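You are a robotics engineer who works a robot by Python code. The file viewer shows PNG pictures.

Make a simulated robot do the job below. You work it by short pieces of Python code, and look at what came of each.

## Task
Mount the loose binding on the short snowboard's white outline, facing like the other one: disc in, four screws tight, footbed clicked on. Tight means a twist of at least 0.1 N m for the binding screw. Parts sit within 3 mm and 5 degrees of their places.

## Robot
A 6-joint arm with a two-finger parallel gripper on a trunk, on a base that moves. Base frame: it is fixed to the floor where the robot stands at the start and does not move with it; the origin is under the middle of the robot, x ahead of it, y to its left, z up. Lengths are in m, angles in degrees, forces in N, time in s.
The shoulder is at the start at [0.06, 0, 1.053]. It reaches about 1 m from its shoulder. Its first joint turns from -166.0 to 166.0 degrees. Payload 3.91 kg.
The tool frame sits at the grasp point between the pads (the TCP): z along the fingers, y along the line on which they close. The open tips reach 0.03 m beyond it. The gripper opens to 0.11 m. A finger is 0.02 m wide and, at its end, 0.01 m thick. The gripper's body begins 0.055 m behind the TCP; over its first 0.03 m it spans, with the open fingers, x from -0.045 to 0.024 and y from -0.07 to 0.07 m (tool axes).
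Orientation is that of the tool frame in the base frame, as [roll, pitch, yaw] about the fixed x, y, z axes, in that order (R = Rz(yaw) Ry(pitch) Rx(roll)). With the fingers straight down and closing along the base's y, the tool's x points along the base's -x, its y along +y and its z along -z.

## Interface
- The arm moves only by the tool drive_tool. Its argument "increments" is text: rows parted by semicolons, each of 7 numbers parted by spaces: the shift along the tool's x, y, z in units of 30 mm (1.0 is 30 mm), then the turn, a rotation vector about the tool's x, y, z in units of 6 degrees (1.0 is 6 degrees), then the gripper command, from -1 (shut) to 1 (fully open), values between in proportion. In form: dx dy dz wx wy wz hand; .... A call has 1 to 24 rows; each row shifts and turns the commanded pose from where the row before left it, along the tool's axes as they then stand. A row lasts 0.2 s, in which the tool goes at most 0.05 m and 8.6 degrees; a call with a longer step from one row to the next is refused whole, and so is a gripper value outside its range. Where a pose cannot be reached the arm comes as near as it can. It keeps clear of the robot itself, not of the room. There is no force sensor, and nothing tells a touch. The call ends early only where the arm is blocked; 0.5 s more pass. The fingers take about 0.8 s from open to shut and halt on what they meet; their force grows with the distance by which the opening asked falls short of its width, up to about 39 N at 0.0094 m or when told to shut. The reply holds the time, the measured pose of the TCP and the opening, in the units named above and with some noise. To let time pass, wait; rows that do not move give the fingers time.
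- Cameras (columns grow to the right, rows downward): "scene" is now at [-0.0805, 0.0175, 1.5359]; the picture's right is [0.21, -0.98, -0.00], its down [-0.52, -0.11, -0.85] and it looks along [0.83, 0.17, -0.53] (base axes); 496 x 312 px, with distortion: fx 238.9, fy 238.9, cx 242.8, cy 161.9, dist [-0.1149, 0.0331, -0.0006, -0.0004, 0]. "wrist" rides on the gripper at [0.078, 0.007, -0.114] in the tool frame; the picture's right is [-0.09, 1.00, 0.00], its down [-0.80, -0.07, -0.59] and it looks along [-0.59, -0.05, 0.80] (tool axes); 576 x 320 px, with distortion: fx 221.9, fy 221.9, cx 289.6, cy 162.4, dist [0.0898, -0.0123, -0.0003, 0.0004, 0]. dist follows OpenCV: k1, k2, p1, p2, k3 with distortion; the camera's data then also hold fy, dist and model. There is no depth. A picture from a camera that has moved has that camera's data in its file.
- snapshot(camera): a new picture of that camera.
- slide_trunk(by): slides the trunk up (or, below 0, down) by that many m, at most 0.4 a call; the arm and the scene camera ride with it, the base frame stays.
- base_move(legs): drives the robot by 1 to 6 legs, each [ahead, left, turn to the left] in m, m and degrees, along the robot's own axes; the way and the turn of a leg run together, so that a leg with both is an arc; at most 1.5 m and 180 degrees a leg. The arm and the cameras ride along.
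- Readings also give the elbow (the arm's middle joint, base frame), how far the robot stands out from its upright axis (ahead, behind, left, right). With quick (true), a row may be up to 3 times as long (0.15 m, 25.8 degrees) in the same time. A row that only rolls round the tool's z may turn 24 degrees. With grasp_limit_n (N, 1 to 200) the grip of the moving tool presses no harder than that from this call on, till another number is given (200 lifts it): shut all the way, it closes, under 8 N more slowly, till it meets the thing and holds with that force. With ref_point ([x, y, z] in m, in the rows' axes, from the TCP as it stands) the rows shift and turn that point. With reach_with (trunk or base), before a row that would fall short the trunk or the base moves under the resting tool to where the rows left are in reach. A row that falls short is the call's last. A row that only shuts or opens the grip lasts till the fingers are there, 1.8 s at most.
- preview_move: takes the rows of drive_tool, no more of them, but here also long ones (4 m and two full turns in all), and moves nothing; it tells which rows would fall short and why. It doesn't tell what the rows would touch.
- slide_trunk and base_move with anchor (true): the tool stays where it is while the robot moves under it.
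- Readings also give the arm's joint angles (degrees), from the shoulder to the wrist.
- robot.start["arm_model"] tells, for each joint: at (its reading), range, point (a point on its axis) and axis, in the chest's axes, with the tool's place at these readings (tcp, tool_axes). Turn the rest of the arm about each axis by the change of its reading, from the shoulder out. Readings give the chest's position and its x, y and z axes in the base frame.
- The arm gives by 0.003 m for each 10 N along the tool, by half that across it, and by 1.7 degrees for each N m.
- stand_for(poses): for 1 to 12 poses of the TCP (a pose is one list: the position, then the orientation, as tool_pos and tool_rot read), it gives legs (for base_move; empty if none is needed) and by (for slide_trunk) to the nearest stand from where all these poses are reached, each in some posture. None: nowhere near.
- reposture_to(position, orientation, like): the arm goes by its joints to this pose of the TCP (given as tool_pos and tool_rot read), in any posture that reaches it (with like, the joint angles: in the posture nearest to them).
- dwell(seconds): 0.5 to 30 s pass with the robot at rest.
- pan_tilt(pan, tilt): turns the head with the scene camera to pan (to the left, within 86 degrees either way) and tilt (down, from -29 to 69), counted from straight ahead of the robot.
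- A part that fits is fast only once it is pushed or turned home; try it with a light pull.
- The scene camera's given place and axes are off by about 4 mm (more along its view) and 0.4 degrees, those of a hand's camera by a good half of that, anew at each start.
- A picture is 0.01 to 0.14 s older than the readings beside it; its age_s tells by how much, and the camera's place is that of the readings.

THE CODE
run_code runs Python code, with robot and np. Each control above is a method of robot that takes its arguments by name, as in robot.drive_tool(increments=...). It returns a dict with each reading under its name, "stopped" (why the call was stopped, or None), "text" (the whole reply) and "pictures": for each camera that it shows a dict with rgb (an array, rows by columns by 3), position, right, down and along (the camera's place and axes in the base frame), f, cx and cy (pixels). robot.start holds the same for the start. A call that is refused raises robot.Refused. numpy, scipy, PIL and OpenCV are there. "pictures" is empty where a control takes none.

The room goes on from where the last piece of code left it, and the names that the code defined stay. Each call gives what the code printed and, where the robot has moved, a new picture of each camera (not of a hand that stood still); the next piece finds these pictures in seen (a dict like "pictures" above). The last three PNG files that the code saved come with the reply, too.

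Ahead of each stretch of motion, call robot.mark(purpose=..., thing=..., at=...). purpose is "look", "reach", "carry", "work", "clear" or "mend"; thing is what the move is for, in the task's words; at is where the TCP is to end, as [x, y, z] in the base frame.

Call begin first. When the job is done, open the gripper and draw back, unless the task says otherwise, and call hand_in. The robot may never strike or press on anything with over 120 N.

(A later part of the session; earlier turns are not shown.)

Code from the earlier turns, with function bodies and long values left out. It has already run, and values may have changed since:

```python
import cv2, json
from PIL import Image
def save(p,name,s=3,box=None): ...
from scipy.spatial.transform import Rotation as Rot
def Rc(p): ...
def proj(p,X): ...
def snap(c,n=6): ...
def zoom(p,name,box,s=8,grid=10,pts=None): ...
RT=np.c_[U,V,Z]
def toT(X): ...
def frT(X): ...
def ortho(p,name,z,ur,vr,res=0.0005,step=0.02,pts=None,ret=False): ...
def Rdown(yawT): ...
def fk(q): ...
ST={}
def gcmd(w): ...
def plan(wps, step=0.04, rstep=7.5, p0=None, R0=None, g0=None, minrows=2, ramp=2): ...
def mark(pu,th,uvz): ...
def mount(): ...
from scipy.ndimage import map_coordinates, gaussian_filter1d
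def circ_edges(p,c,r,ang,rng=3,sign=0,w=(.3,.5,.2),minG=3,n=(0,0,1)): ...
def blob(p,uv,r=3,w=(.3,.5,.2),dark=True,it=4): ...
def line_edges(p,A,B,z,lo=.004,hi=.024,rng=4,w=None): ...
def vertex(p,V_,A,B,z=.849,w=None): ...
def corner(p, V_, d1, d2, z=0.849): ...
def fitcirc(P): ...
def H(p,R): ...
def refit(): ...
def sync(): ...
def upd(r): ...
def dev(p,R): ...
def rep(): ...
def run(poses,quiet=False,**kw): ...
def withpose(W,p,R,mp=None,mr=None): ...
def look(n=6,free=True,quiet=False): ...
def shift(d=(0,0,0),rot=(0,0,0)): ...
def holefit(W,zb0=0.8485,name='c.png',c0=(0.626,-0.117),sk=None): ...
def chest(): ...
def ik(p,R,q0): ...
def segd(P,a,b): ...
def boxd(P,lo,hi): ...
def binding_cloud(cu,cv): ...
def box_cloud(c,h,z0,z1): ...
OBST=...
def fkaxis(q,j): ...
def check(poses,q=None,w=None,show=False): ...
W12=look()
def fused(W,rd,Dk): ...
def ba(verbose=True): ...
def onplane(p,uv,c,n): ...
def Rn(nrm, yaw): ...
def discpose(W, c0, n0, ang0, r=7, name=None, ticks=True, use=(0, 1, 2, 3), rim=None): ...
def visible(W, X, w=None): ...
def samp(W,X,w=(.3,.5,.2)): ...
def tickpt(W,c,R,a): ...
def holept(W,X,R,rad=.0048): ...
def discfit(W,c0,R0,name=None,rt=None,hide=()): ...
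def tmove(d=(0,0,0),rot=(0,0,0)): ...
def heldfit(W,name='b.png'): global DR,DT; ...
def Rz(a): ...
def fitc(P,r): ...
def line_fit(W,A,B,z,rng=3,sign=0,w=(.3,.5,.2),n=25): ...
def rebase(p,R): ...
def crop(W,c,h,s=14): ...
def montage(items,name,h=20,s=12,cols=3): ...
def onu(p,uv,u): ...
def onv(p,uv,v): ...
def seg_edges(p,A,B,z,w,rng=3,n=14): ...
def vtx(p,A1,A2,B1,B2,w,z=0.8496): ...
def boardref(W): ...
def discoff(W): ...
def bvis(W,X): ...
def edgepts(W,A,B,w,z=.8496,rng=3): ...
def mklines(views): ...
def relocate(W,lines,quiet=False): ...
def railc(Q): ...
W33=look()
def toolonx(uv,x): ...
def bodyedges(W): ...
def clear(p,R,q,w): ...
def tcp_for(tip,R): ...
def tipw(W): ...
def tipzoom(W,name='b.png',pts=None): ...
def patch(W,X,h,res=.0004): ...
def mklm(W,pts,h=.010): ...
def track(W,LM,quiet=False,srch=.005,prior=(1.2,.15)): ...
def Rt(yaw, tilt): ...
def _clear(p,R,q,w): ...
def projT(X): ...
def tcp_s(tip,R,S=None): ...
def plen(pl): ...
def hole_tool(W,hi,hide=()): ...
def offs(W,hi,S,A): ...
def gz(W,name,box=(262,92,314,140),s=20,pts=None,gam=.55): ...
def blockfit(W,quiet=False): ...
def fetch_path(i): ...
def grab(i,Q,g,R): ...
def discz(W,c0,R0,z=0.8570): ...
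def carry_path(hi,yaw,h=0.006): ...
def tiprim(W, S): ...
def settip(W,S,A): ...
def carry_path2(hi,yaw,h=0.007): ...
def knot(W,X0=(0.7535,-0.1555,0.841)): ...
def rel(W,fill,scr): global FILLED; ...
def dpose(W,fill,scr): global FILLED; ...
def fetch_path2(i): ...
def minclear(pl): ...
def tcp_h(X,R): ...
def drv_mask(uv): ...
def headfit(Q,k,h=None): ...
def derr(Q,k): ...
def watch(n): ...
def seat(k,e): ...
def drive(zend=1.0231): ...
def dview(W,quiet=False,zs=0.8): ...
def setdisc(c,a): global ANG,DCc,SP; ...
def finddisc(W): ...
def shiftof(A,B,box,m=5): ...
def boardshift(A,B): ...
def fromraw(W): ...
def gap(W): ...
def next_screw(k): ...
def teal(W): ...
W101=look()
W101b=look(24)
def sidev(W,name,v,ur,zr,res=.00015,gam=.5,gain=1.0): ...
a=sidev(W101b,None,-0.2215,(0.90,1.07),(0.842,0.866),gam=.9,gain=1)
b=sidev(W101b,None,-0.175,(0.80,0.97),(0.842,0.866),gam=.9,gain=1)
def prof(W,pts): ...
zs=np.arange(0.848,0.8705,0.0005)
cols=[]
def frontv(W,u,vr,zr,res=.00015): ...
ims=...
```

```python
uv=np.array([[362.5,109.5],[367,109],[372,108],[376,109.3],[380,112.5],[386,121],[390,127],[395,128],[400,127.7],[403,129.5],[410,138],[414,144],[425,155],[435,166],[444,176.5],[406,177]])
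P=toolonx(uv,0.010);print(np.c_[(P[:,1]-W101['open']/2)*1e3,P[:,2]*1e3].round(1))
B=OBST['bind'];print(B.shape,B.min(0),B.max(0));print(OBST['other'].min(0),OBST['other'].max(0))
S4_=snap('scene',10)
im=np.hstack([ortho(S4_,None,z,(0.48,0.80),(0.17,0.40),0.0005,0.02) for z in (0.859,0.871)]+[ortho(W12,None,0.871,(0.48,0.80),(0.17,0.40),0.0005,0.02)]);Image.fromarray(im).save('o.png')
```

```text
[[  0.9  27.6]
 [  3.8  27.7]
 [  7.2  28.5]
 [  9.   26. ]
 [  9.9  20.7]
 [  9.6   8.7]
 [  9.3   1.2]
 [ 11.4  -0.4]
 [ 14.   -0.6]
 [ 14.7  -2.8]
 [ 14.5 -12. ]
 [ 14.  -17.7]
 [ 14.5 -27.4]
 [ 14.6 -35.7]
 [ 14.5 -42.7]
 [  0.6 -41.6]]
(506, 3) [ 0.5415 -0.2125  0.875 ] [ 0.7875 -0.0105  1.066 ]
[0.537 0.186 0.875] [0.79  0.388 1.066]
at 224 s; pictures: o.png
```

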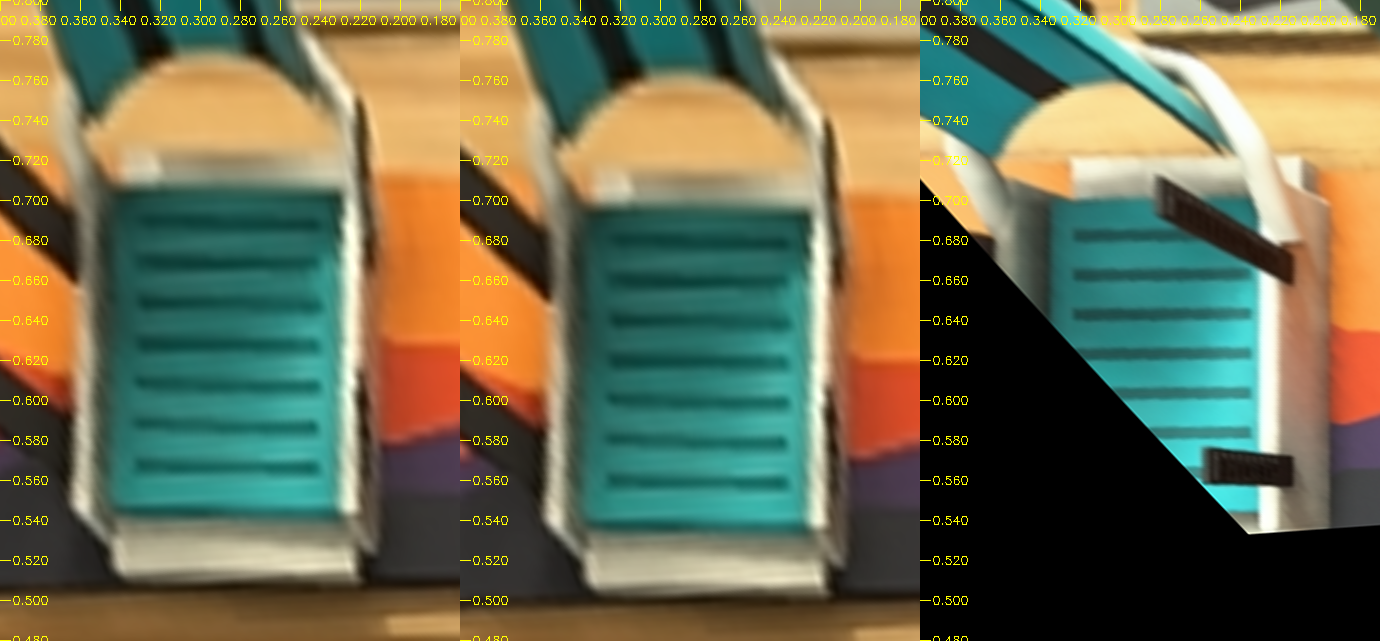

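```python
PC=np.array([0.6224,-0.1163,0.859]);PA=-0.6
if 'bind0' not in ST: ST['bind0']=OBST['bind'].copy()
OBST['bind']=(ST['bind0']-[0.6292,-0.1165,0])@Rz(-1.0).T+[PC[0],PC[1],0]
def Rh(az,al,side):
    # fingers point to azimuth az (table), al below horizontal; closing line in the vertical plane; camera on the left (+1) or right (-1)
    a,l=np.radians(az),np.radians(al);z=np.array([np.cos(a)*np.cos(l),np.sin(a)*np.cos(l),-np.sin(l)]);x=side*np.array([-np.sin(a),np.cos(a),0]);y=np.cross(z,x)
    return RT@np.c_[x,y,z]
def upv(az,al):
    a,l=np.radians(az),np.radians(al);return np.array([np.cos(a)*np.sin(l),np.sin(a)*np.sin(l),np.cos(l)])
def fwd(az,al):
    a,l=np.radians(az),np.radians(al);return np.array([np.cos(a)*np.cos(l),np.sin(a)*np.cos(l),-np.sin(l)])
FT=0.029
def tcp_pad(P0,az,al,w): return np.array(P0)-fwd(az,al)*FT+upv(az,al)*w/2
def lowz(p,R,q,w):
    cp,cR=chest();_,_,J=fk(q);J=J@cR.T+cp;a=cR@fkaxis(q,4);J5=J[4]+((J[5]-J[4])@a)*a
    def bx(lo,hi): return min((p+R@np.array([x,y,z]))[2] for x in (lo[0],hi[0]) for y in (lo[1],hi[1]) for z in (lo[2],hi[2]))
    return {'tip':bx((-.01,-w/2-.0095,0),(.01,w/2+.0095,.029)),'fing':bx((-.01,-w/2-.0147,-.055),(.01,w/2+.0147,0)),'body':bx((-.045,-.055,-.085),(.024,.055,-.055)),'body2':bx((-.048,-.056,-.14),(.04,.056,-.085)),'cam':bx((.03,-.04,-.15),(.105,.05,-.095)),'wrist':min(J[5][2],J5[2])-.06}
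LIM=np.array(robot.start['arm_model']['range'])
def allik(p,R):
    out=[]
    for q5 in (-140,-80,-20,20,80,140):
        for q6 in (-70,70):
            for q7 in (-120,0,120):
                q,e=ik(p,R,np.array([-12,45,0,105,q5,q6,q7.__float__()]));q=(q+180)%360-180
                if e<.02 and q[3]>0 and abs(q[0])<100 and not any(np.abs(q-o).max()<1 for o in out): out.append(q)
    return out
def rep_pose(nm,t,R,w):
    for q in allik(frT(t),R):
        c=clear(frT(t),R,q,w);lz=lowz(frT(t),R,q,w);k=min((k for k in lz if k not in('tip','fing')),key=lz.get)
        print(nm,np.round(q).astype(int),'ok' if ((q>=LIM[:,0]-.01)&(q<=LIM[:,1]+.01)).all() else 'LIMIT',{a:(b[0],float(b[1])) for a,b in c.items() if a in('bind','other')},k,round(lz[k],3),'wrist',round(lz['wrist'],3))
for side in (1,-1):
    rep_pose('scoop %d'%side,tcp_pad((0.803,0.10,0.8510),0,17,0.07),Rh(0,17,side),0.07)
    for al in (16,35):
        rep_pose('place from +v %d al%d'%(side,al),tcp_pad((PC[0],PC[1]+0.035,0.890),-90,al,0.006),Rh(-90,al,side),0.006)
        rep_pose('place from -v %d al%d'%(side,al),tcp_pad((PC[0],PC[1]-0.035,0.890),90,al,0.006),Rh(90,al,side),0.006)
```

```text
scoop 1 [ -30   70    0  105 -161   68  -92] ok {'bind': ('wrist', 0.007), 'other': ('cam', -0.019)} body 0.856 wrist 0.891
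scoop 1 [-46  68   0  95  39 -60  79] ok {'bind': ('body2', 0.063), 'other': ('cam', -0.019)} body 0.856 wrist 0.893
place from +v 1 al16 [-47  70   0 101 -53  79 -98] ok {'bind': ('fing', 0.002), 'other': ('wrist', 0.002)} body 0.863 wrist 0.889
place from +v 1 al16 [-38  68   0  85 120 -87  66] ok {'bind': ('fing', 0.002), 'other': ('wrist', -0.001)} body 0.863 wrist 0.897
place from -v 1 al16 [  31   71    0   94 -135  -85  101] ok {'bind': ('fing', 0.002), 'other': ('fing', 0.334)} body 0.863 wrist 0.885
place from -v 1 al16 [ 21  69   0  80  54  92 -64] ok {'bind': ('fing', 0.002), 'other': ('fing', 0.334)} body 0.863 wrist 0.897
place from +v 1 al35 [ -44   60    0  107  -52   63 -102] ok {'bind': ('body', 0.004), 'other': ('wrist', 0.062)} body 0.896 wrist 0.955
place from +v 1 al35 [-33  58   0  92 126 -70  60] ok {'bind': ('body', 0.004), 'other': ('wrist', 0.062)} body 0.896 wrist 0.967
place from -v 1 al35 [  28   61    0  100 -137  -68  105] ok {'bind': ('body', -0.004), 'other': ('fing', 0.328)} body 0.896 wrist 0.953
place from -v 1 al35 [ 17  59   0  87  48  75 -60] ok {'bind': ('body', -0.004), 'other': ('fing', 0.328)} body 0.896 wrist 0.967
scoop -1 [ -46   68    0   95   39  -60 -101] ok {'bind': ('cam', 0.006), 'other': ('wrist', 0.0)} body 0.856 wrist 0.893
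scoop -1 [ -30   70    0  105 -161   68   88] ok {'bind': ('cam', 0.006), 'other': ('body2', 0.038)} body 0.856 wrist 0.891
place from +v -1 al16 [ -38   68    0   85  120  -87 -114] ok {'bind': ('body', 0.002), 'other': ('wrist', -0.001)} body 0.863 wrist 0.897
place from +v -1 al16 [-47  70   0 101 -53  79  82] ok {'bind': ('body', 0.002), 'other': ('wrist', 0.002)} body 0.863 wrist 0.889
place from -v -1 al16 [  31   71    0   94 -135  -85  -79] ok {'bind': ('fing', 0.002), 'other': ('fing', 0.334)} body 0.863 wrist 0.885
place from -v -1 al16 [ 21  69   0  80  54  92 116] ok {'bind': ('fing', 0.002), 'other': ('fing', 0.334)} body 0.863 wrist 0.897
place from +v -1 al35 [ -33   58    0   92  126  -70 -120] ok {'bind': ('body', -0.004), 'other': ('wrist', 0.062)} body 0.896 wrist 0.967
place from +v -1 al35 [-44  60   0 107 -52  63  78] ok {'bind': ('body', -0.004), 'other': ('wrist', 0.062)} body 0.896 wrist 0.955
place from -v -1 al35 [  28   61    0  100 -137  -68  -75] ok {'bind': ('fing', 0.008), 'other': ('fing', 0.328)} body 0.896 wrist 0.953
place from -v -1 al35 [ 17  59   0  87  48  75 120] ok {'bind': ('fing', 0.008), 'other': ('fing', 0.328)} body 0.896 wrist 0.967
at 224 s; pictures: none, as the robot has not moved
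```

```python
def mc(t,R,q0,w):
    q,e=ik(frT(t),R,np.array(q0,float));c=clear(frT(t),R,q,w);return q,{a:(b[0],float(b[1])) for a,b in c.items() if a in('bind','other')}
for nm,side,q0 in [('B',-1,[-30,70,0,105,-150,68,88]),('C',-1,[-46,68,0,95,39,-60,-101]),('A',1,[-46,68,0,95,39,-60,79])]:
  for al in (18,24):
    for az in (-20,-10,0,10):
        best=None
        for v in np.arange(0.02,0.16,0.01):
            q,c=mc(tcp_pad((0.803,v,0.8510),az,al,0.07),Rh(az,al,side),q0,0.07);m=min(x[1] for x in c.values())
            if best is None or m>best[0]: best=(m,round(v,2),np.round(q).astype(int),c)
        print(nm,al,az,*best)
print()
for nm,az,side,q0 in [('B',-90,-1,[-47,70,0,101,-53,79,82]),('C',90,-1,[31,71,0,94,-135,-85,-79]),('A',90,1,[31,71,0,94,-135,-85,101])]:
  for al in (20,25,30,35,40):
    for du in (0,-0.01):
        P0=np.array([PC[0]+du,PC[1]-np.sign(az)*0.040,0.886]);t=tcp_pad(P0,az,al,0.016);R_=Rh(az,al,side);q,e=ik(frT(t),R_,np.array(q0,float))
        hi=OBST['bind'][OBST['bind'][:,2]>0.885];sv=OBST['bind'];OBST['bind']=hi;c=clear(frT(t),R_,q,.016);OBST['bind']=sv
        print(nm,al,du,np.round(q).astype(int),c['bind'],c['other'])
```

```text
B 18 -20 0.015 0.07 [ -37   70    0  103 -132   67   84] {'bind': ('cam', 0.017), 'other': ('wrist', 0.015)}
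B 18 -10 0.016 0.09 [ -35   69    0  104 -146   67   86] {'bind': ('cam', 0.016), 'other': ('wrist', 0.024)}
B 18 0 0.018 0.12 [ -33   69    0  104 -158   65   87] {'bind': ('cam', 0.026), 'other': ('body2', 0.018)}
B 18 10 0.017 0.14 [ -30   69    0  102 -171   63   89] {'bind': ('wrist', 0.017), 'other': ('body2', 0.02)}
B 24 -20 0.015 0.07 [ -36   67    0  103 -132   59   82] {'bind': ('cam', 0.015), 'other': ('flange', 0.016)}
B 24 -10 0.016 0.09 [ -34   66    0  104 -145   58   84] {'bind': ('cam', 0.016), 'other': ('body2', 0.025)}
B 24 0 0.018 0.12 [ -32   66    0  103 -157   56   86] {'bind': ('cam', 0.026), 'other': ('body2', 0.018)}
B 24 10 0.02 0.14 [ -30   66    0  102 -171   54   88] {'bind': ('wrist', 0.02), 'other': ('body2', 0.02)}
C 18 -20 -0.007 0.09 [ -49   68    0   86   68  -59 -116] {'bind': ('cam', 0.037), 'other': ('wrist', -0.007)}
C 18 -10 0.003 0.08 [ -47   67    0   92   52  -58 -107] {'bind': ('cam', 0.006), 'other': ('wrist', 0.003)}
C 18 0 0.004 0.1 [ -46   68    0   95   39  -58 -101] {'bind': ('cam', 0.006), 'other': ('wrist', 0.004)}
C 18 10 0.002 0.13 [-46  68   0  97  27 -59 -97] {'bind': ('cam', 0.011), 'other': ('wrist', 0.002)}
C 24 -20 0.002 0.06 [ -44   64    0   88   67  -52 -117] {'bind': ('cam', 0.006), 'other': ('wrist', 0.002)}
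C 24 -10 0.006 0.08 [ -45   64    0   92   55  -50 -111] {'bind': ('cam', 0.006), 'other': ('wrist', 0.007)}
C 24 0 0.014 0.11 [ -46   64    0   94   43  -49 -106] {'bind': ('cam', 0.016), 'other': ('wrist', 0.014)}
C 24 10 0.02 0.14 [ -46   65    0   95   31  -49 -101] {'bind': ('cam', 0.021), 'other': ('body2', 0.02)}
A 18 -20 0.001 0.02 [-42  67   0  92  58 -60  72] {'bind': ('body2', 0.023), 'other': ('wrist', 0.001)}
A 18 -10 0.017 0.04 [-42  67   0  96  46 -60  77] {'bind': ('body2', 0.024), 'other': ('cam', 0.017)}
A 18 0 0.021 0.06 [-42  68   0  99  33 -61  82] {'bind': ('body2', 0.023), 'other': ('cam', 0.021)}
A 18 10 0.018 0.08 [-40  68   0 101  20 -62  86] {'bind': ('flange', 0.018), 'other': ('cam', 0.022)}
A 24 -20 0.016 0.02 [-40  64   0  92  61 -52  67] {'bind': ('body2', 0.023), 'other': ('wrist', 0.016)}
A 24 -10 0.017 0.04 [-41  64   0  95  48 -51  73] {'bind': ('body2', 0.024), 'other': ('cam', 0.017)}
A 24 0 0.021 0.06 [-41  64   0  98  35 -51  79] {'bind': ('body2', 0.023), 'other': ('cam', 0.021)}
A 24 10 0.019 0.08 [-40  65   0 101  21 -52  84] {'bind': ('body2', 0.019), 'other': ('cam', 0.022)}

B 20 0 [-47  68   0 102 -52  76  81] ('body', np.float64(0.003)) ('wrist', np.float64(0.011))
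B 20 -0.01 [-48  67   0 103 -52  76  82] ('body', np.float64(0.003)) ('wrist', np.float64(0.013))
B 25 0 [-46  65   0 104 -52  72  80] ('body', np.float64(0.001)) ('wrist', np.float64(0.025))
B 25 -0.01 [-47  65   0 105 -52  71  81] ('body', np.float64(0.001)) ('wrist', np.float64(0.03))
B 30 0 [-45  62   0 105 -52  67  79] ('body', np.float64(-0.001)) ('wrist', np.float64(0.042))
B 30 -0.01 [-46  62   0 107 -52  67  80] ('body', np.float64(-0.001)) ('wrist', np.float64(0.046))
B 35 0 [-44  60   0 107 -52  63  77] ('body', np.float64(-0.002)) ('wrist', np.float64(0.06))
B 35 -0.01 [-45  59   0 108 -51  62  79] ('body', np.float64(-0.002)) ('wrist', np.float64(0.064))
B 40 0 [-42  57   0 108 -51  58  76] ('body', np.float64(-0.003)) ('wrist', np.float64(0.08))
B 40 -0.01 [-43  57   0 110 -51  58  77] ('body', np.float64(-0.003)) ('wrist', np.float64(0.083))
C 20 0 [  31   69    0   95 -135  -82  -78] ('body', np.float64(0.011)) ('fing', np.float64(0.334))
C 20 -0.01 [  32   68    0   96 -136  -81  -79] ('body', np.float64(0.02)) ('fing', np.float64(0.335))
C 25 0 [  30   66    0   96 -136  -77  -77] ('body', np.float64(0.009)) ('fing', np.float64(0.331))
C 25 -0.01 [  31   66    0   98 -137  -77  -78] ('body', np.float64(0.019)) ('fing', np.float64(0.332))
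C 30 0 [  29   64    0   98 -137  -73  -76] ('body', np.float64(0.009)) ('fing', np.float64(0.329))
C 30 -0.01 [  30   63    0  100 -137  -72  -77] ('body', np.float64(0.019)) ('fing', np.float64(0.33))
C 35 0 [  28   61    0  100 -137  -68  -75] ('body', np.float64(0.009)) ('fing', np.float64(0.327))
C 35 -0.01 [  29   61    0  101 -138  -68  -76] ('body', np.float64(0.019)) ('fing', np.float64(0.328))
C 40 0 [  27   59    0  102 -138  -64  -73] ('body', np.float64(0.009)) ('fing', np.float64(0.325))
C 40 -0.01 [  28   58    0  103 -138  -63  -74] ('body', np.float64(0.019)) ('fing', np.float64(0.326))
A 20 0 [  31   69    0   95 -135  -82  102] ('body', np.float64(0.007)) ('fing', np.float64(0.334))
A 20 -0.01 [  32   68    0   96 -136  -81  101] ('body', np.float64(0.007)) ('fing', np.float64(0.335))
A 25 0 [  30   66    0   96 -136  -77  103] ('body', np.float64(0.004)) ('fing', np.float64(0.331))
A 25 -0.01 [  31   66    0   98 -137  -77  102] ('body', np.float64(0.004)) ('fing', np.float64(0.332))
A 30 0 [  29   64    0   98 -137  -73  104] ('body', np.float64(0.0)) ('fing', np.float64(0.329))
A 30 -0.01 [  30   63    0  100 -137  -72  103] ('body', np.float64(0.0)) ('fing', np.float64(0.33))
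A 35 0 [  28   61    0  100 -137  -68  105] ('body', np.float64(-0.002)) ('fing', np.float64(0.327))
A 35 -0.01 [  29   61    0  101 -138  -68  104] ('body', np.float64(-0.002)) ('fing', np.float64(0.328))
A 40 0 [  27   59    0  102 -138  -64  107] ('body', np.float64(-0.004)) ('fing', np.float64(0.325))
A 40 -0.01 [  28   58    0  103 -138  -63  106] ('body', np.float64(-0.002)) ('fing', np.float64(0.326))
at 224 s; pictures: none, as the robot has not moved
```

```python
B=ST['bind0']-[0.6292,-0.1165,0]
st=B[(B[:,0]<0.07)&(B[:,2]>0.885)];print(st[st[:,2]>0.925].round(3))
def over(W,name,box,s,Cl):
    c_=(frT(Cl)-W['position'])@Rc(W);ok=(c_[:,2]>0.02)&((c_[:,0]**2+c_[:,1]**2)/c_[:,2]**2<3)
    gz(W,name,box,s,proj(W,frT(Cl[ok])),.7)
Cl0=ST['bind0']+[0.0012,0.0005,0];m=(Cl0[:,0]<0.76)
over(W12,'z1.png',(120,0,400,190),4,ST['bind0'][m])
over(W33,'z2.png',(380,40,576,190),6,ST['bind0'][m])
over(S4_,'z3.png',(225,200,305,295),10,OBST['bind'][m])
```

```text
[[ 0.026  0.088  0.931]
 [ 0.037  0.088  0.931]
 [ 0.047  0.088  0.931]
 [ 0.057  0.088  0.931]
 [ 0.034 -0.089  0.932]
 [ 0.05  -0.089  0.932]
 [ 0.026  0.092  0.942]
 [ 0.026  0.102  0.933]
 [ 0.037  0.092  0.942]
 [ 0.037  0.102  0.933]
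 [ 0.047  0.092  0.942]
 [ 0.047  0.102  0.933]
 [ 0.057  0.092  0.942]
 [ 0.057  0.102  0.933]
 [ 0.034 -0.092  0.944]
 [ 0.05  -0.092  0.944]
 [ 0.026  0.096  0.953]
 [ 0.026  0.106  0.943]
 [ 0.037  0.096  0.953]
 [ 0.037  0.106  0.943]
 [ 0.047  0.096  0.953]
 [ 0.047  0.106  0.943]
 [ 0.057  0.096  0.953]
 [ 0.057  0.106  0.943]
 [-0.074  0.091  0.93 ]
 [-0.063  0.091  0.93 ]
 [-0.053  0.091  0.93 ]
 [-0.043  0.091  0.93 ]
 [ 0.034 -0.096  0.955]
 [ 0.05  -0.096  0.955]
 [-0.066 -0.09   0.927]
 [-0.05  -0.09   0.927]]
at 224 s; pictures: z1.png, z2.png, z3.png
```

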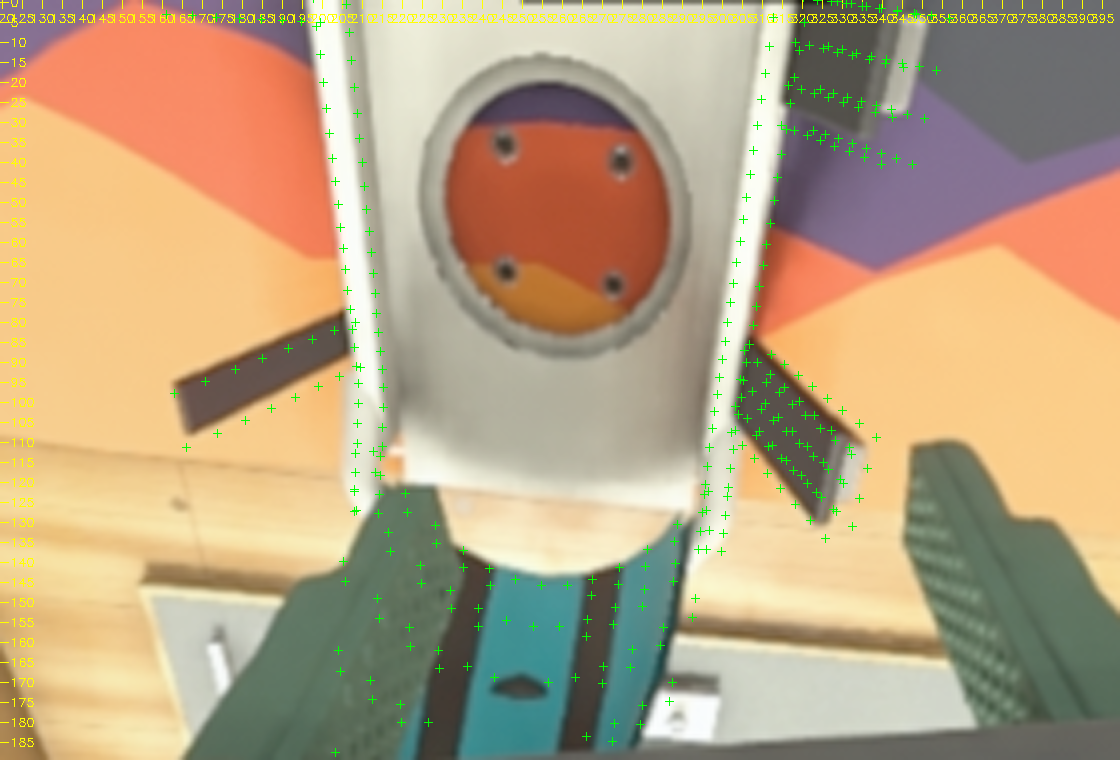

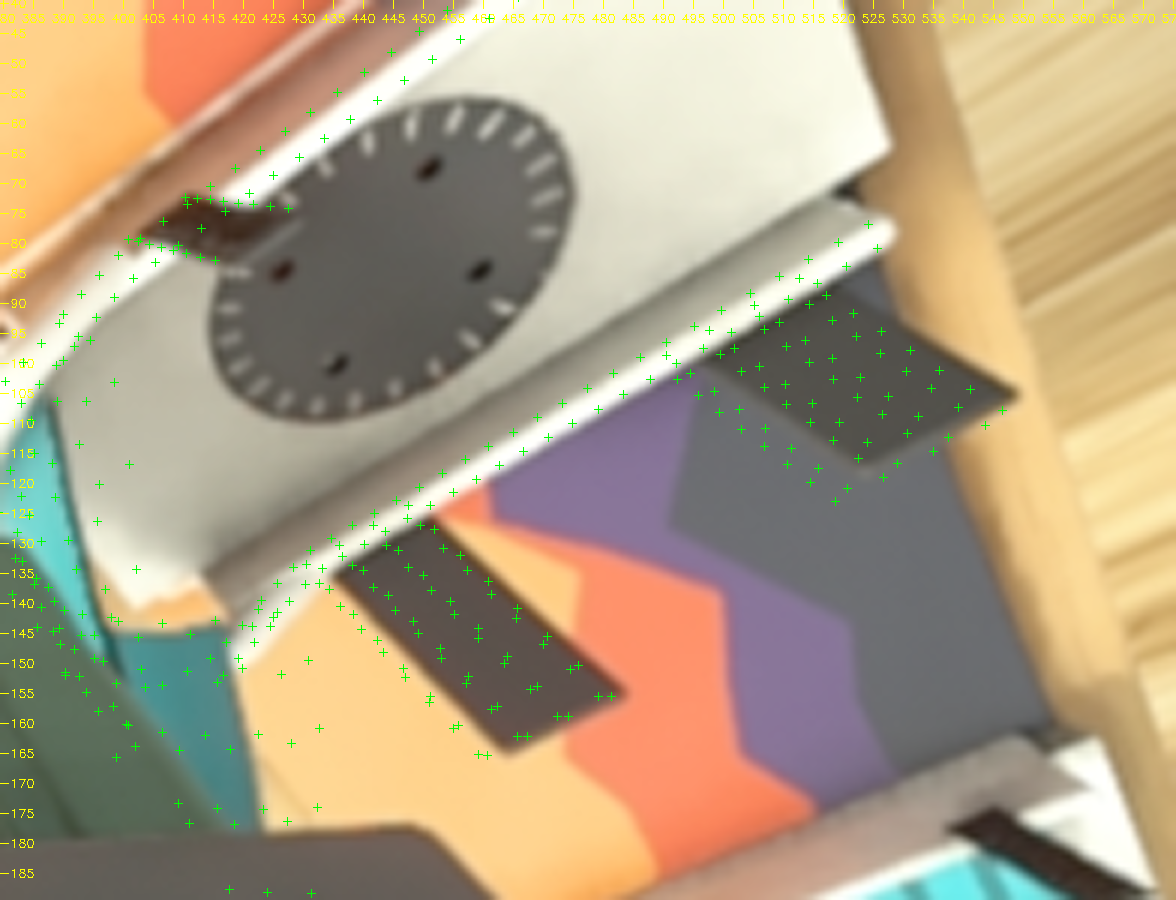

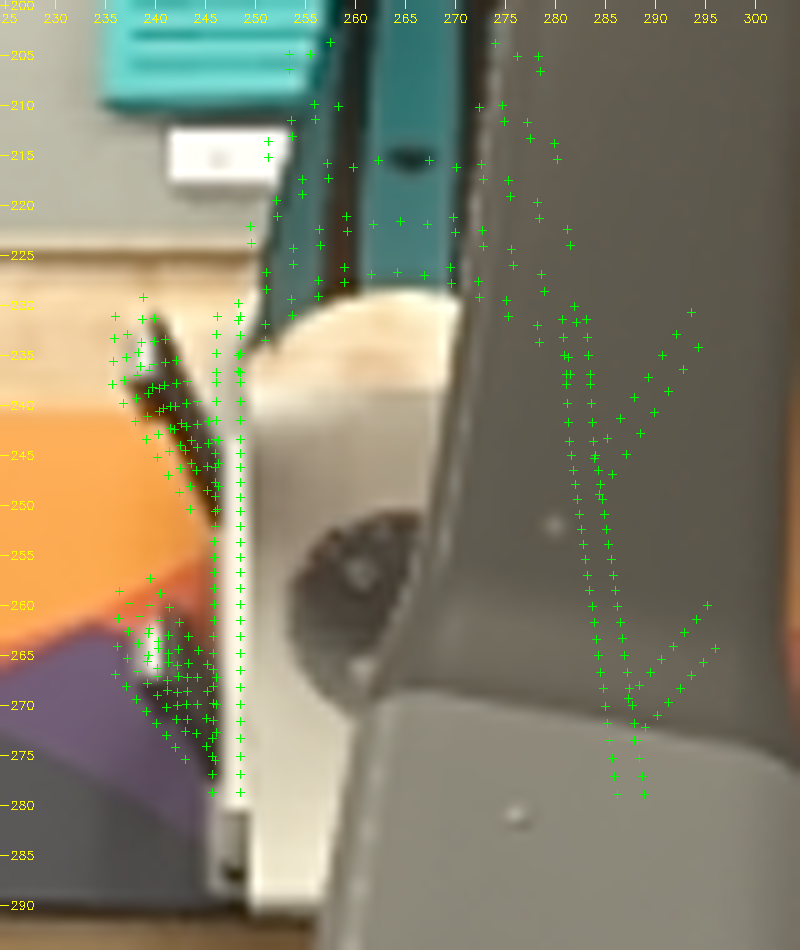

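```python
for nm,side,q0 in [('B2',1,[-30,70,0,105,-150,68,-92])]:
  for al in (18,24):
    for az in (-30,-20,-10,0):
        best=None
        for v in np.arange(0.0,0.16,0.005):
            q,c=mc(tcp_pad((0.803,v,0.8510),az,al,0.07),Rh(az,al,side),q0,0.07);m=min(x[1] for x in c.values())
            if best is None or m>best[0]: best=(m,round(v,3),np.round(q).astype(int),c)
        print(nm,al,az,*best)
for nm,az,side,q0 in [('B2',-90,1,[-47,70,0,101,-53,79,-98]),('B',-90,-1,[-47,70,0,101,-53,79,82]),('A',90,1,[31,71,0,94,-135,-85,101])]:
  for al in (22,30,38):
    for du in (0,-0.01,-0.018,-0.026):
        P0=np.array([PC[0]+du,PC[1]-np.sign(az)*0.040,0.886]);t=tcp_pad(P0,az,al,0.016);R_=Rh(az,al,side);q,e=ik(frT(t),R_,np.array(q0,float))
        hi=OBST['bind'][OBST['bind'][:,2]>0.885];sv=OBST['bind'];OBST['bind']=hi;c=clear(frT(t),R_,q,.016);OBST['bind']=sv
        print(nm,al,du,np.round(q).astype(int),c['bind'],c['other'])
```

```text
B2 18 -30 0.027 0.01 [ -34   70    0  104 -126   68  -96] {'bind': ('wrist', 0.03), 'other': ('cam', 0.027)}
B2 18 -20 0.014 0.03 [ -32   69    0  106 -139   68  -93] {'bind': ('wrist', 0.014), 'other': ('cam', 0.014)}
B2 18 -10 0.002 0.055 [ -29   69    0  106 -152   68  -92] {'bind': ('wrist', 0.003), 'other': ('cam', 0.002)}
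B2 18 0 -0.004 0.085 [ -28   69    0  105 -163   67  -92] {'bind': ('wrist', -0.002), 'other': ('cam', -0.004)}
B2 24 -30 0.031 0.01 [ -33   67    0  104 -125   60  -98] {'bind': ('body2', 0.031), 'other': ('wrist', 0.035)}
B2 24 -20 0.019 0.025 [ -30   66    0  106 -139   60  -96] {'bind': ('wrist', 0.019), 'other': ('cam', 0.019)}
B2 24 -10 0.011 0.045 [ -27   66    0  106 -153   59  -94] {'bind': ('wrist', 0.011), 'other': ('cam', 0.012)}
B2 24 0 0.008 0.07 [ -25   66    0  105 -165   58  -92] {'bind': ('wrist', 0.008), 'other': ('cam', 0.011)}
B2 22 0 [-47  67   0 103 -52  74 -99] ('body', np.float64(0.005)) ('wrist', np.float64(0.016))
B2 22 -0.01 [-47  66   0 104 -52  74 -98] ('body', np.float64(0.013)) ('wrist', np.float64(0.019))
B2 22 -0.018 [-48  66   0 105 -51  73 -97] ('fing', np.float64(0.012)) ('wrist', np.float64(0.021))
B2 22 -0.026 [-49  66   0 106 -51  73 -96] ('fing', np.float64(0.004)) ('wrist', np.float64(0.023))
B2 30 0 [ -45   62    0  105  -52   67 -101] ('body', np.float64(0.004)) ('wrist', np.float64(0.042))
B2 30 -0.01 [ -46   62    0  107  -52   67 -100] ('body', np.float64(0.012)) ('wrist', np.float64(0.046))
B2 30 -0.018 [-46  62   0 108 -51  66 -99] ('body', np.float64(0.012)) ('wrist', np.float64(0.05))
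B2 30 -0.026 [-47  62   0 109 -51  66 -98] ('fing', np.float64(0.004)) ('wrist', np.float64(0.052))
B2 38 0 [ -43   58    0  108  -51   60 -104] ('body', np.float64(0.004)) ('wrist', np.float64(0.072))
B2 38 -0.01 [ -44   58    0  109  -51   59 -102] ('body', np.float64(0.012)) ('wrist', np.float64(0.075))
B2 38 -0.018 [ -44   58    0  111  -51   59 -101] ('fing', np.float64(0.012)) ('wrist', np.float64(0.078))
B2 38 -0.026 [ -45   58    0  112  -51   58 -100] ('fing', np.float64(0.004)) ('wrist', np.float64(0.082))
B 22 0 [-47  67   0 103 -52  74  81] ('body', np.float64(0.002)) ('wrist', np.float64(0.016))
B 22 -0.01 [-47  66   0 104 -52  74  82] ('body', np.float64(0.002)) ('wrist', np.float64(0.019))
B 22 -0.018 [-48  66   0 105 -51  73  83] ('body', np.float64(0.002)) ('wrist', np.float64(0.021))
B 22 -0.026 [-49  66   0 106 -51  73  84] ('fing', np.float64(0.004)) ('wrist', np.float64(0.023))
B 30 0 [-45  62   0 105 -52  67  79] ('body', np.float64(-0.001)) ('wrist', np.float64(0.042))
B 30 -0.01 [-46  62   0 107 -52  67  80] ('body', np.float64(-0.001)) ('wrist', np.float64(0.046))
B 30 -0.018 [-46  62   0 108 -51  66  81] ('body', np.float64(0.001)) ('wrist', np.float64(0.05))
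B 30 -0.026 [-47  62   0 109 -51  66  82] ('fing', np.float64(0.004)) ('wrist', np.float64(0.052))
B 38 0 [-43  58   0 108 -51  60  76] ('body', np.float64(-0.003)) ('wrist', np.float64(0.072))
B 38 -0.01 [-44  58   0 109 -51  59  78] ('body', np.float64(-0.003)) ('wrist', np.float64(0.075))
B 38 -0.018 [-44  58   0 111 -51  59  79] ('body', np.float64(0.001)) ('wrist', np.float64(0.078))
B 38 -0.026 [-45  58   0 112 -51  58  80] ('fing', np.float64(0.004)) ('wrist', np.float64(0.082))
A 22 0 [  30   68    0   95 -136  -80  103] ('body', np.float64(0.006)) ('fing', np.float64(0.333))
A 22 -0.01 [  31   67    0   97 -136  -79  102] ('body', np.float64(0.006)) ('fing', np.float64(0.334))
A 22 -0.018 [  32   67    0   98 -137  -79  101] ('body', np.float64(0.008)) ('fing', np.float64(0.335))
A 22 -0.026 [  33   67    0   99 -138  -78  100] ('fing', np.float64(0.014)) ('fing', np.float64(0.336))
A 30 0 [  29   64    0   98 -137  -73  104] ('body', np.float64(0.0)) ('fing', np.float64(0.329))
A 30 -0.01 [  30   63    0  100 -137  -72  103] ('body', np.float64(0.0)) ('fing', np.float64(0.33))
A 30 -0.018 [  31   63    0  101 -138  -72  102] ('body', np.float64(0.006)) ('fing', np.float64(0.331))
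A 30 -0.026 [  31   63    0  102 -138  -71  102] ('body', np.float64(0.014)) ('fing', np.float64(0.332))
A 38 0 [  27   60    0  101 -138  -65  106] ('body', np.float64(-0.003)) ('fing', np.float64(0.326))
A 38 -0.01 [  28   59    0  102 -138  -65  105] ('body', np.float64(-0.002)) ('fing', np.float64(0.327))
A 38 -0.018 [  29   59    0  104 -138  -64  104] ('body', np.float64(0.006)) ('fing', np.float64(0.328))
A 38 -0.026 [  30   59    0  105 -139  -64  104] ('body', np.float64(0.014)) ('fing', np.float64(0.328))
at 224 s; pictures: none, as the robot has not moved
```

```python
q0=[-46,68,0,95,39,-60,-101]
for al in (20,23):
    for az in (2,5):
      for w in (0.07,0.09):
        best=None
        for v in np.arange(0.09,0.15,0.005):
            m=9
            for back in (0,0.03):
                q,c=mc(tcp_pad((0.801-back,v,0.8505),az,al,w),Rh(az,al,-1),q0,w);m=min(m,min(x[1] for x in c.values()))
            if best is None or m>best[0]: best=(m,round(v,3),np.round(q).astype(int),c)
        print(al,az,w,*best)
O=OBST['other'];print((O[O[:,2]>0.92][:,:]-[0.625,0.282,0])[::9].round(3).tolist()[:12])
over(S4_,'z3.png',(105,180,205,295),9,O)
```

```text
20 2 0.07 0.005 0.105 [-48  67   0 100  38 -59 -99] {'bind': ('cam', 0.007), 'other': ('wrist', 0.005)}
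20 2 0.09 0.011 0.115 [ -49   65    0   99   40  -58 -101] {'bind': ('cam', 0.016), 'other': ('wrist', 0.011)}
20 5 0.07 0.004 0.115 [-49  67   0 100  35 -59 -98] {'bind': ('cam', 0.01), 'other': ('wrist', 0.004)}
20 5 0.09 0.012 0.12 [-49  65   0 100  36 -58 -99] {'bind': ('cam', 0.015), 'other': ('wrist', 0.012)}
23 2 0.07 0.013 0.115 [ -49   65    0   99   41  -54 -102] {'bind': ('cam', 0.016), 'other': ('wrist', 0.013)}
23 2 0.09 0.018 0.12 [ -49   63    0   98   42  -53 -103] {'bind': ('cam', 0.021), 'other': ('body2', 0.021)}
23 5 0.07 0.013 0.12 [ -49   65    0  100   37  -54 -100] {'bind': ('cam', 0.015), 'other': ('wrist', 0.013)}
23 5 0.09 0.018 0.125 [ -49   64    0   99   38  -53 -102] {'bind': ('cam', 0.02), 'other': ('body2', 0.021)}
[[0.098, -0.058, 0.95], [0.129, -0.019, 0.95], [0.131, 0.029, 0.95], [0.104, -0.052, 0.98], [0.146, -0.009, 0.98], [0.13, 0.026, 0.98], [0.134, -0.038, 1.01], [0.143, -0.008, 1.01], [0.14, 0.03, 1.01], [0.14, -0.027, 1.04], [0.157, 0.0, 1.04], [0.143, 0.021, 1.04]]
at 224 s; pictures: z3.png
```

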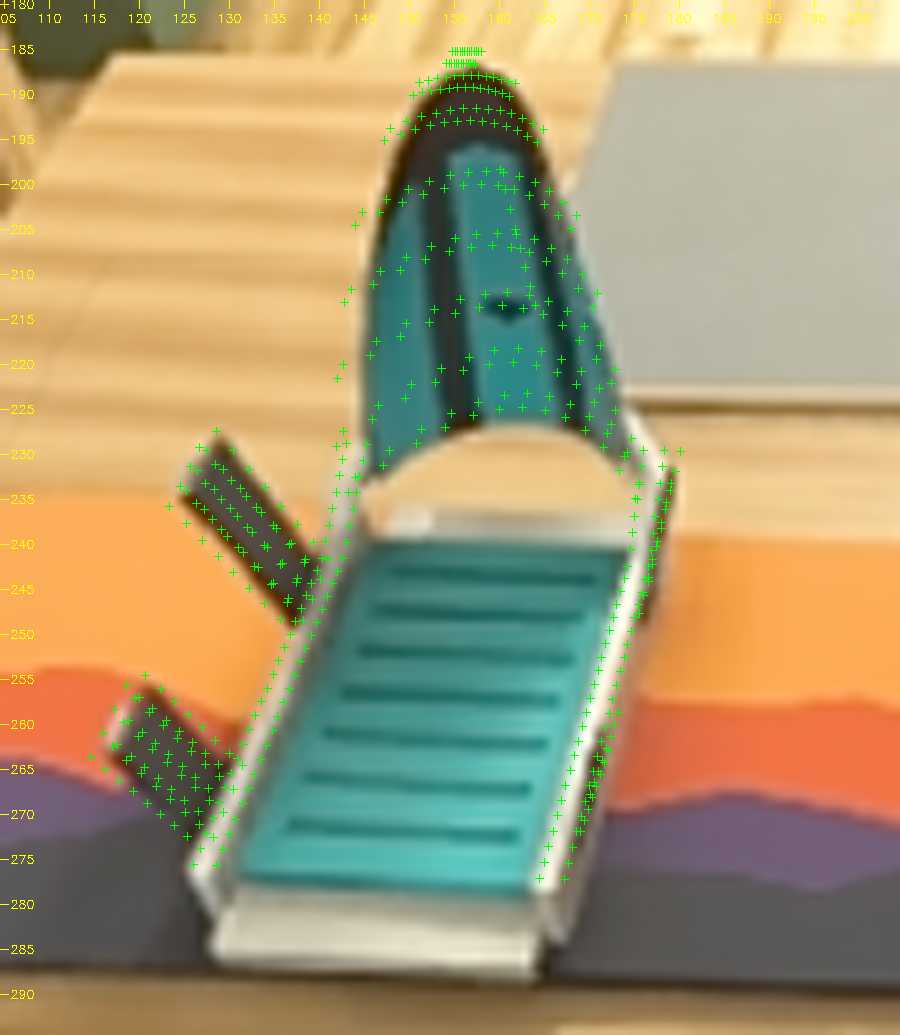

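```python
C0=np.array([0.9667,-0.0531]);ARC=93.;RA=(C0[0]-0.844)/(1-np.cos(np.radians(ARC)));S1_v=0.111-C0[1]-RA*np.sin(np.radians(ARC));print(RA,S1_v)
def push_pose(s,th,z,roll):
    t=np.radians(th);c=C0+[0,s]+RA*np.array([np.cos(t)-1,np.sin(t)]);l=np.array([-np.sin(t),np.cos(t)]);p=c-0.0675*l
    R_=Rot.from_rotvec(frT(np.r_[-l,0]*np.radians(roll))).as_matrix()@Rdown(-90+th)
    return np.r_[p,z],R_
p,Rp=push_pose(-0.012,0,0.8885,2.0)
print(p,[toT(frT(p)+Rp@[0,y,.03]) for y in(-.06,.06)])
pl=plan([((0.962,-0.148,0.897),Rt(-90,15),gcmd(.11)),(p,Rp,1.0)],rstep=7)
check(pl)
full=[(frT(push_pose(s,th,0.8875,2)[0]),push_pose(s,th,0.8875,2)[1],1.0) for s,th in [(0,0),(S1_v,0)]+[(S1_v,t) for t in np.linspace(0,ARC,10)[1:]]]
check(pl+full,show=False)
m,q7=minclear(pl+full);print(m,q7)
if m>0.012 and q7<171:
    run(pl);W102=look();Q=blockfit(W102);save(W102,'w.png',2)
```

```text
0.11659774549381009 0.04766204766408422
[ 0.9667 -0.1326  0.8885] [array([ 1.0277, -0.1326,  0.8606]), array([ 0.9078, -0.1326,  0.8564])]
clearance {'bind': ('fore', 0.049, 3), 'other': ('fore', 0.292, 6), 'green': ('cam', 0.06, 0), 'yellow': ('cam', 0.066, 0)} end q [-13.   75.9   0.   35.4  -0.   66.7 -88.8]
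clearance {'bind': ('fore', 0.049, 3), 'other': ('fore', 0.092, 17), 'green': ('cam', 0.06, 0), 'yellow': ('cam', 0.066, 0)} end q [ -32.8   72.6    0.    42.6    2.1   64.1 -162.9]
0.049 162.8789507249052
t 226.9 cmd [ 0.9667 -0.1326  0.8885] yaw -90.0 read-cmd [ 1.3 -1.4 -1.8] [ 0.  -0.2  0.3] open 0.1098 q [-12.9, 75.7, 0.0, 35.8, -0.1, 66.2, -89.1] stopped None
  cam-cmd [-0.4 -1.2 -1.1] [ 0.03 -0.24  0.32] fused [ 0.967  -0.1335  0.8875]
  block n 40 med 0.06 tcp-cmd [ 1.2 -0.4 -0.2] x [0.95 0.52 0.74 0.07 0.02 0.07]
at 227 s; pictures: scene, wrist, w.png
```

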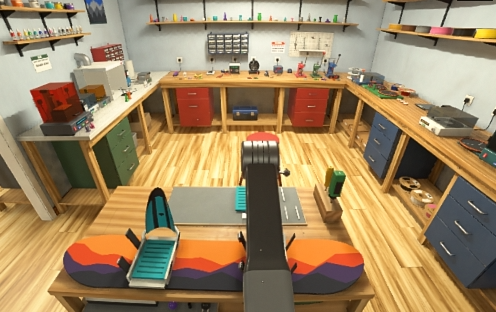

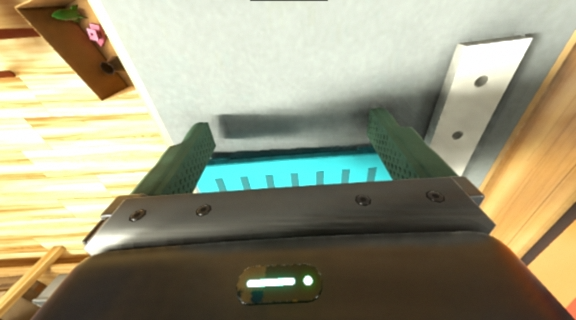

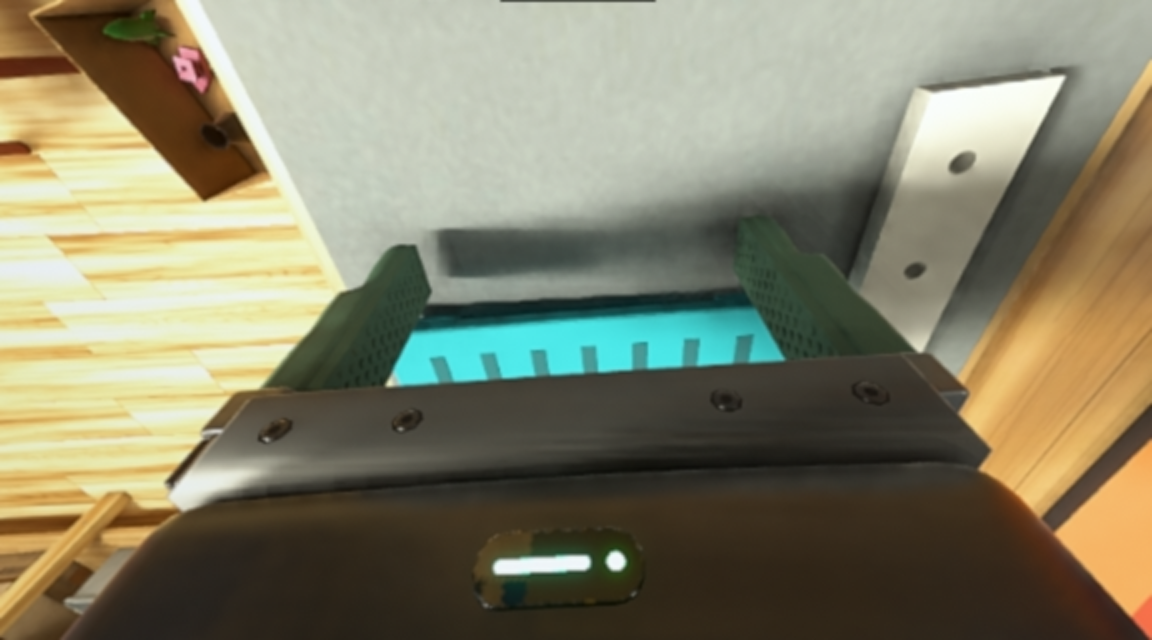

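```python
pe,Re=push_pose(S1_v,ARC,0.8855,0)
mark('carry','footbed',pe)
p,Rp=push_pose(S1_v,0,0.8875,2.0);p0_,_=push_pose(-0.003,0,0.8875,2.0)
run(plan([(p0_,Rp,1.0),(p,Rp,1.0)],step=0.008))
W103=look(free=False);save(W103,'w.png',2)
zoom(seen['scene'] if False else snap('scene'),'s.png',(190,170,290,235),10,10)
```

```text
t 229.3 cmd [ 0.9667 -0.0729  0.8875] yaw -90.0 read-cmd [ 0.  -1.5 -0.5] [ 0.  -0.2  0.3] open 0.1098 q [-17.6, 75.4, 0.0, 36.5, -0.3, 65.7, -84.3] stopped None
  cam-cmd [-0.4 -1.5 -0.7] [-0.07 -0.21  0.27] fused [ 0.9665 -0.0745  0.8869]
at 229 s; pictures: scene, wrist, w.png, s.png
```

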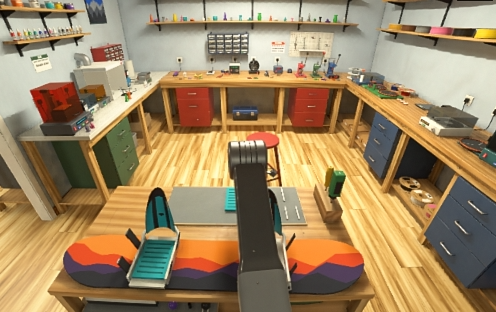

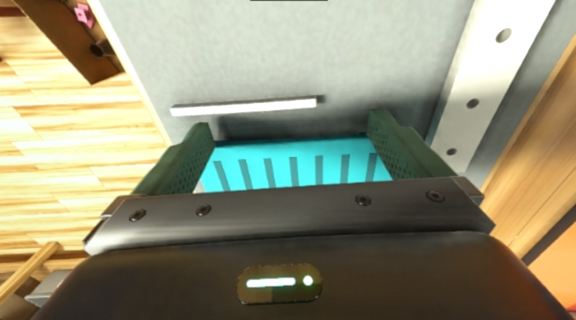

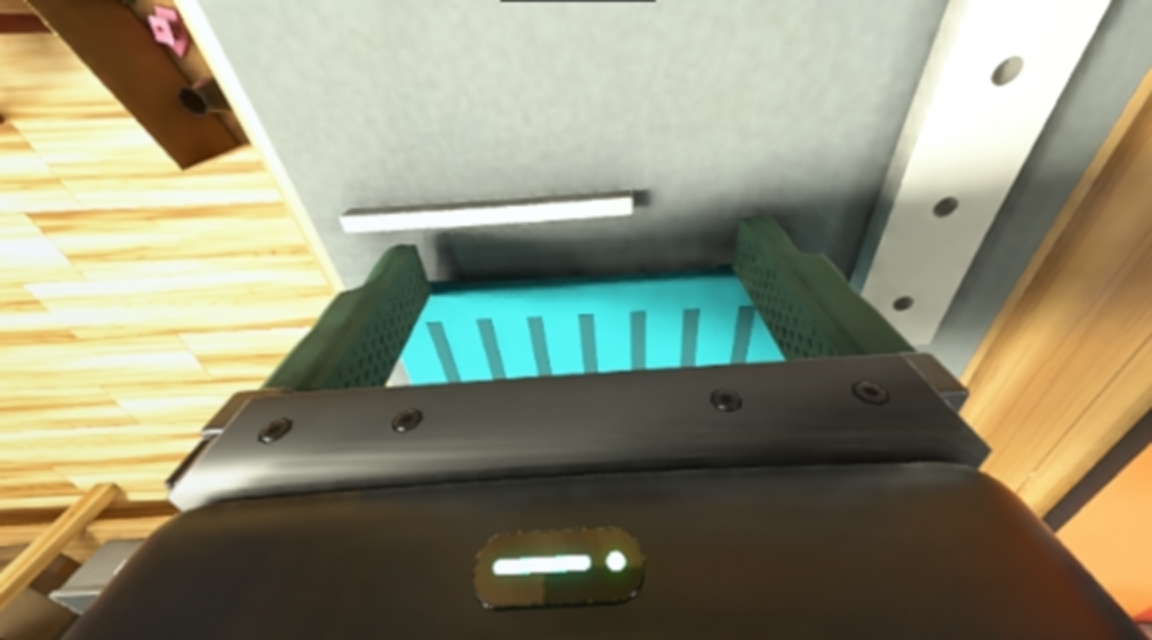

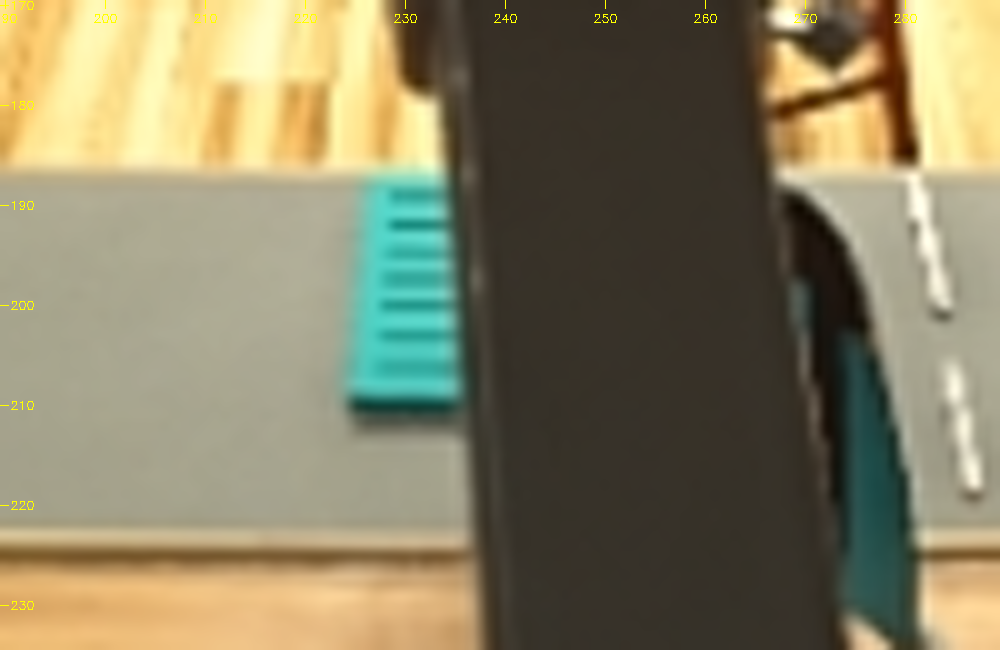

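```python
Q=blockfit(W103)
a=sidev(Q,None,-0.0635,(0.88,1.06),(0.84,0.875),gam=.8,gain=2)
b=ortho(Q,None,0.862,(0.87,1.07),(-0.11,0.0),0.0002,0.02);b=cv2.rotate(b,cv2.ROTATE_90_CLOCKWISE)
Image.fromarray(np.vstack([a[:,:1000],b[:,:1000]])).save('o.png')
print(line_fit(Q,(.915,-.0635),(1.01,-.0635),.862,rng=3,w=(0,.5,.5)),toT(Q['tp']))
```

```text
block n 30 med 0.07 tcp-cmd [ 0.7 -1.5 -0.3] x [0.91 0.01 0.26 0.08 0.01 0.05]
(array([ 0.9625, -0.0651]), np.float64(0.67), np.float64(0.22)) [ 0.9674 -0.0745  0.8872]
at 229 s; pictures: o.png
```

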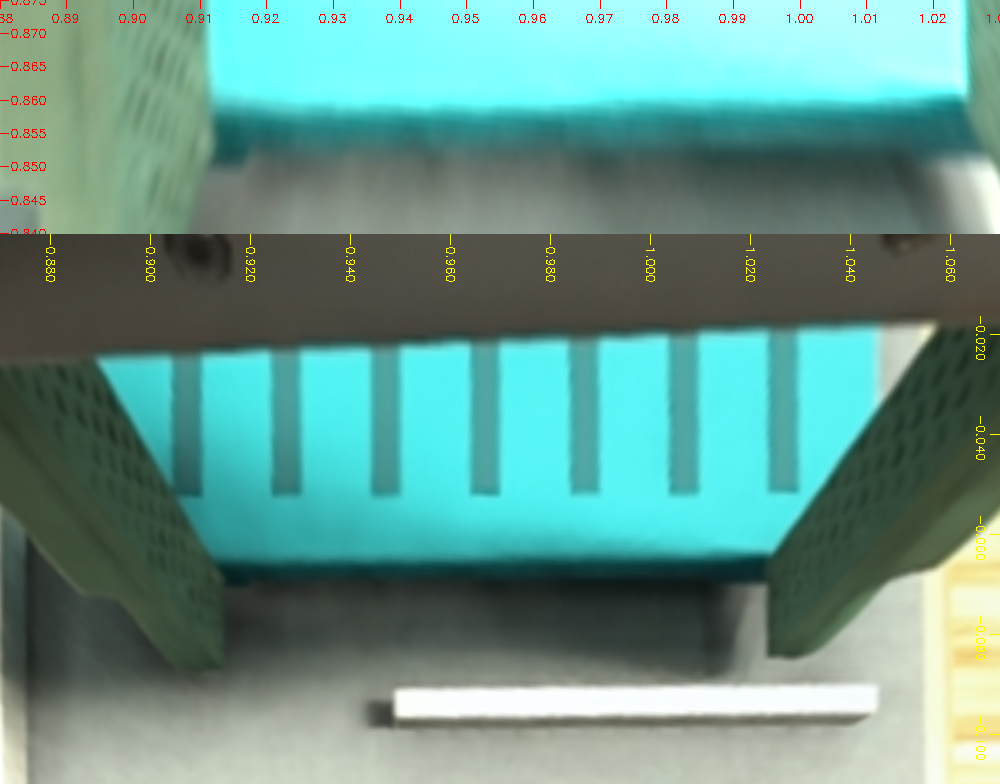

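```python
def arc_rows(ths,z=0.8848):
    out=[]
    for i,t in enumerate(ths):
        k=min(1,t/8.);p,R_=push_pose(S1_v,t,0.8875+(z-0.8875)*k,2.0*(1-k));out.append((frT(p),R_,1.0))
    return out
pl=arc_rows([1.5,4.5,8.5,13,18,23,28,33,38,43,48,52,55,56.5])
check(pl);run(pl)
W104=look(free=False);save(W104,'w.png',2)
ortho(W104,'o.png',0.862,(0.78,1.05),(-0.05,0.22),0.0003,0.02)
```

```text
clearance {'bind': ('fore', 0.077, 0), 'other': ('fore', 0.148, 13), 'green': ('cam', 0.22, 0), 'yellow': ('cam', 0.227, 0)} end q [ -27.3   79.7    0.    27.1    0.    73.  -131.1]
t 233.1 cmd [0.9707 0.0545 0.8848] yaw -33.5 read-cmd [ 0.8 -1.6 -0.9] [ 0.14  0.03 -0.2 ] open 0.1098 q [-27.2, 79.6, 0.0, 27.4, 0.1, 73.0, -131.0] stopped None
  cam-cmd [ 0.8 -1.   0.3] [ 0.13  0.04 -0.09] fused [0.9716 0.0532 0.8845]
at 233 s; pictures: scene, wrist, w.png, o.png
```

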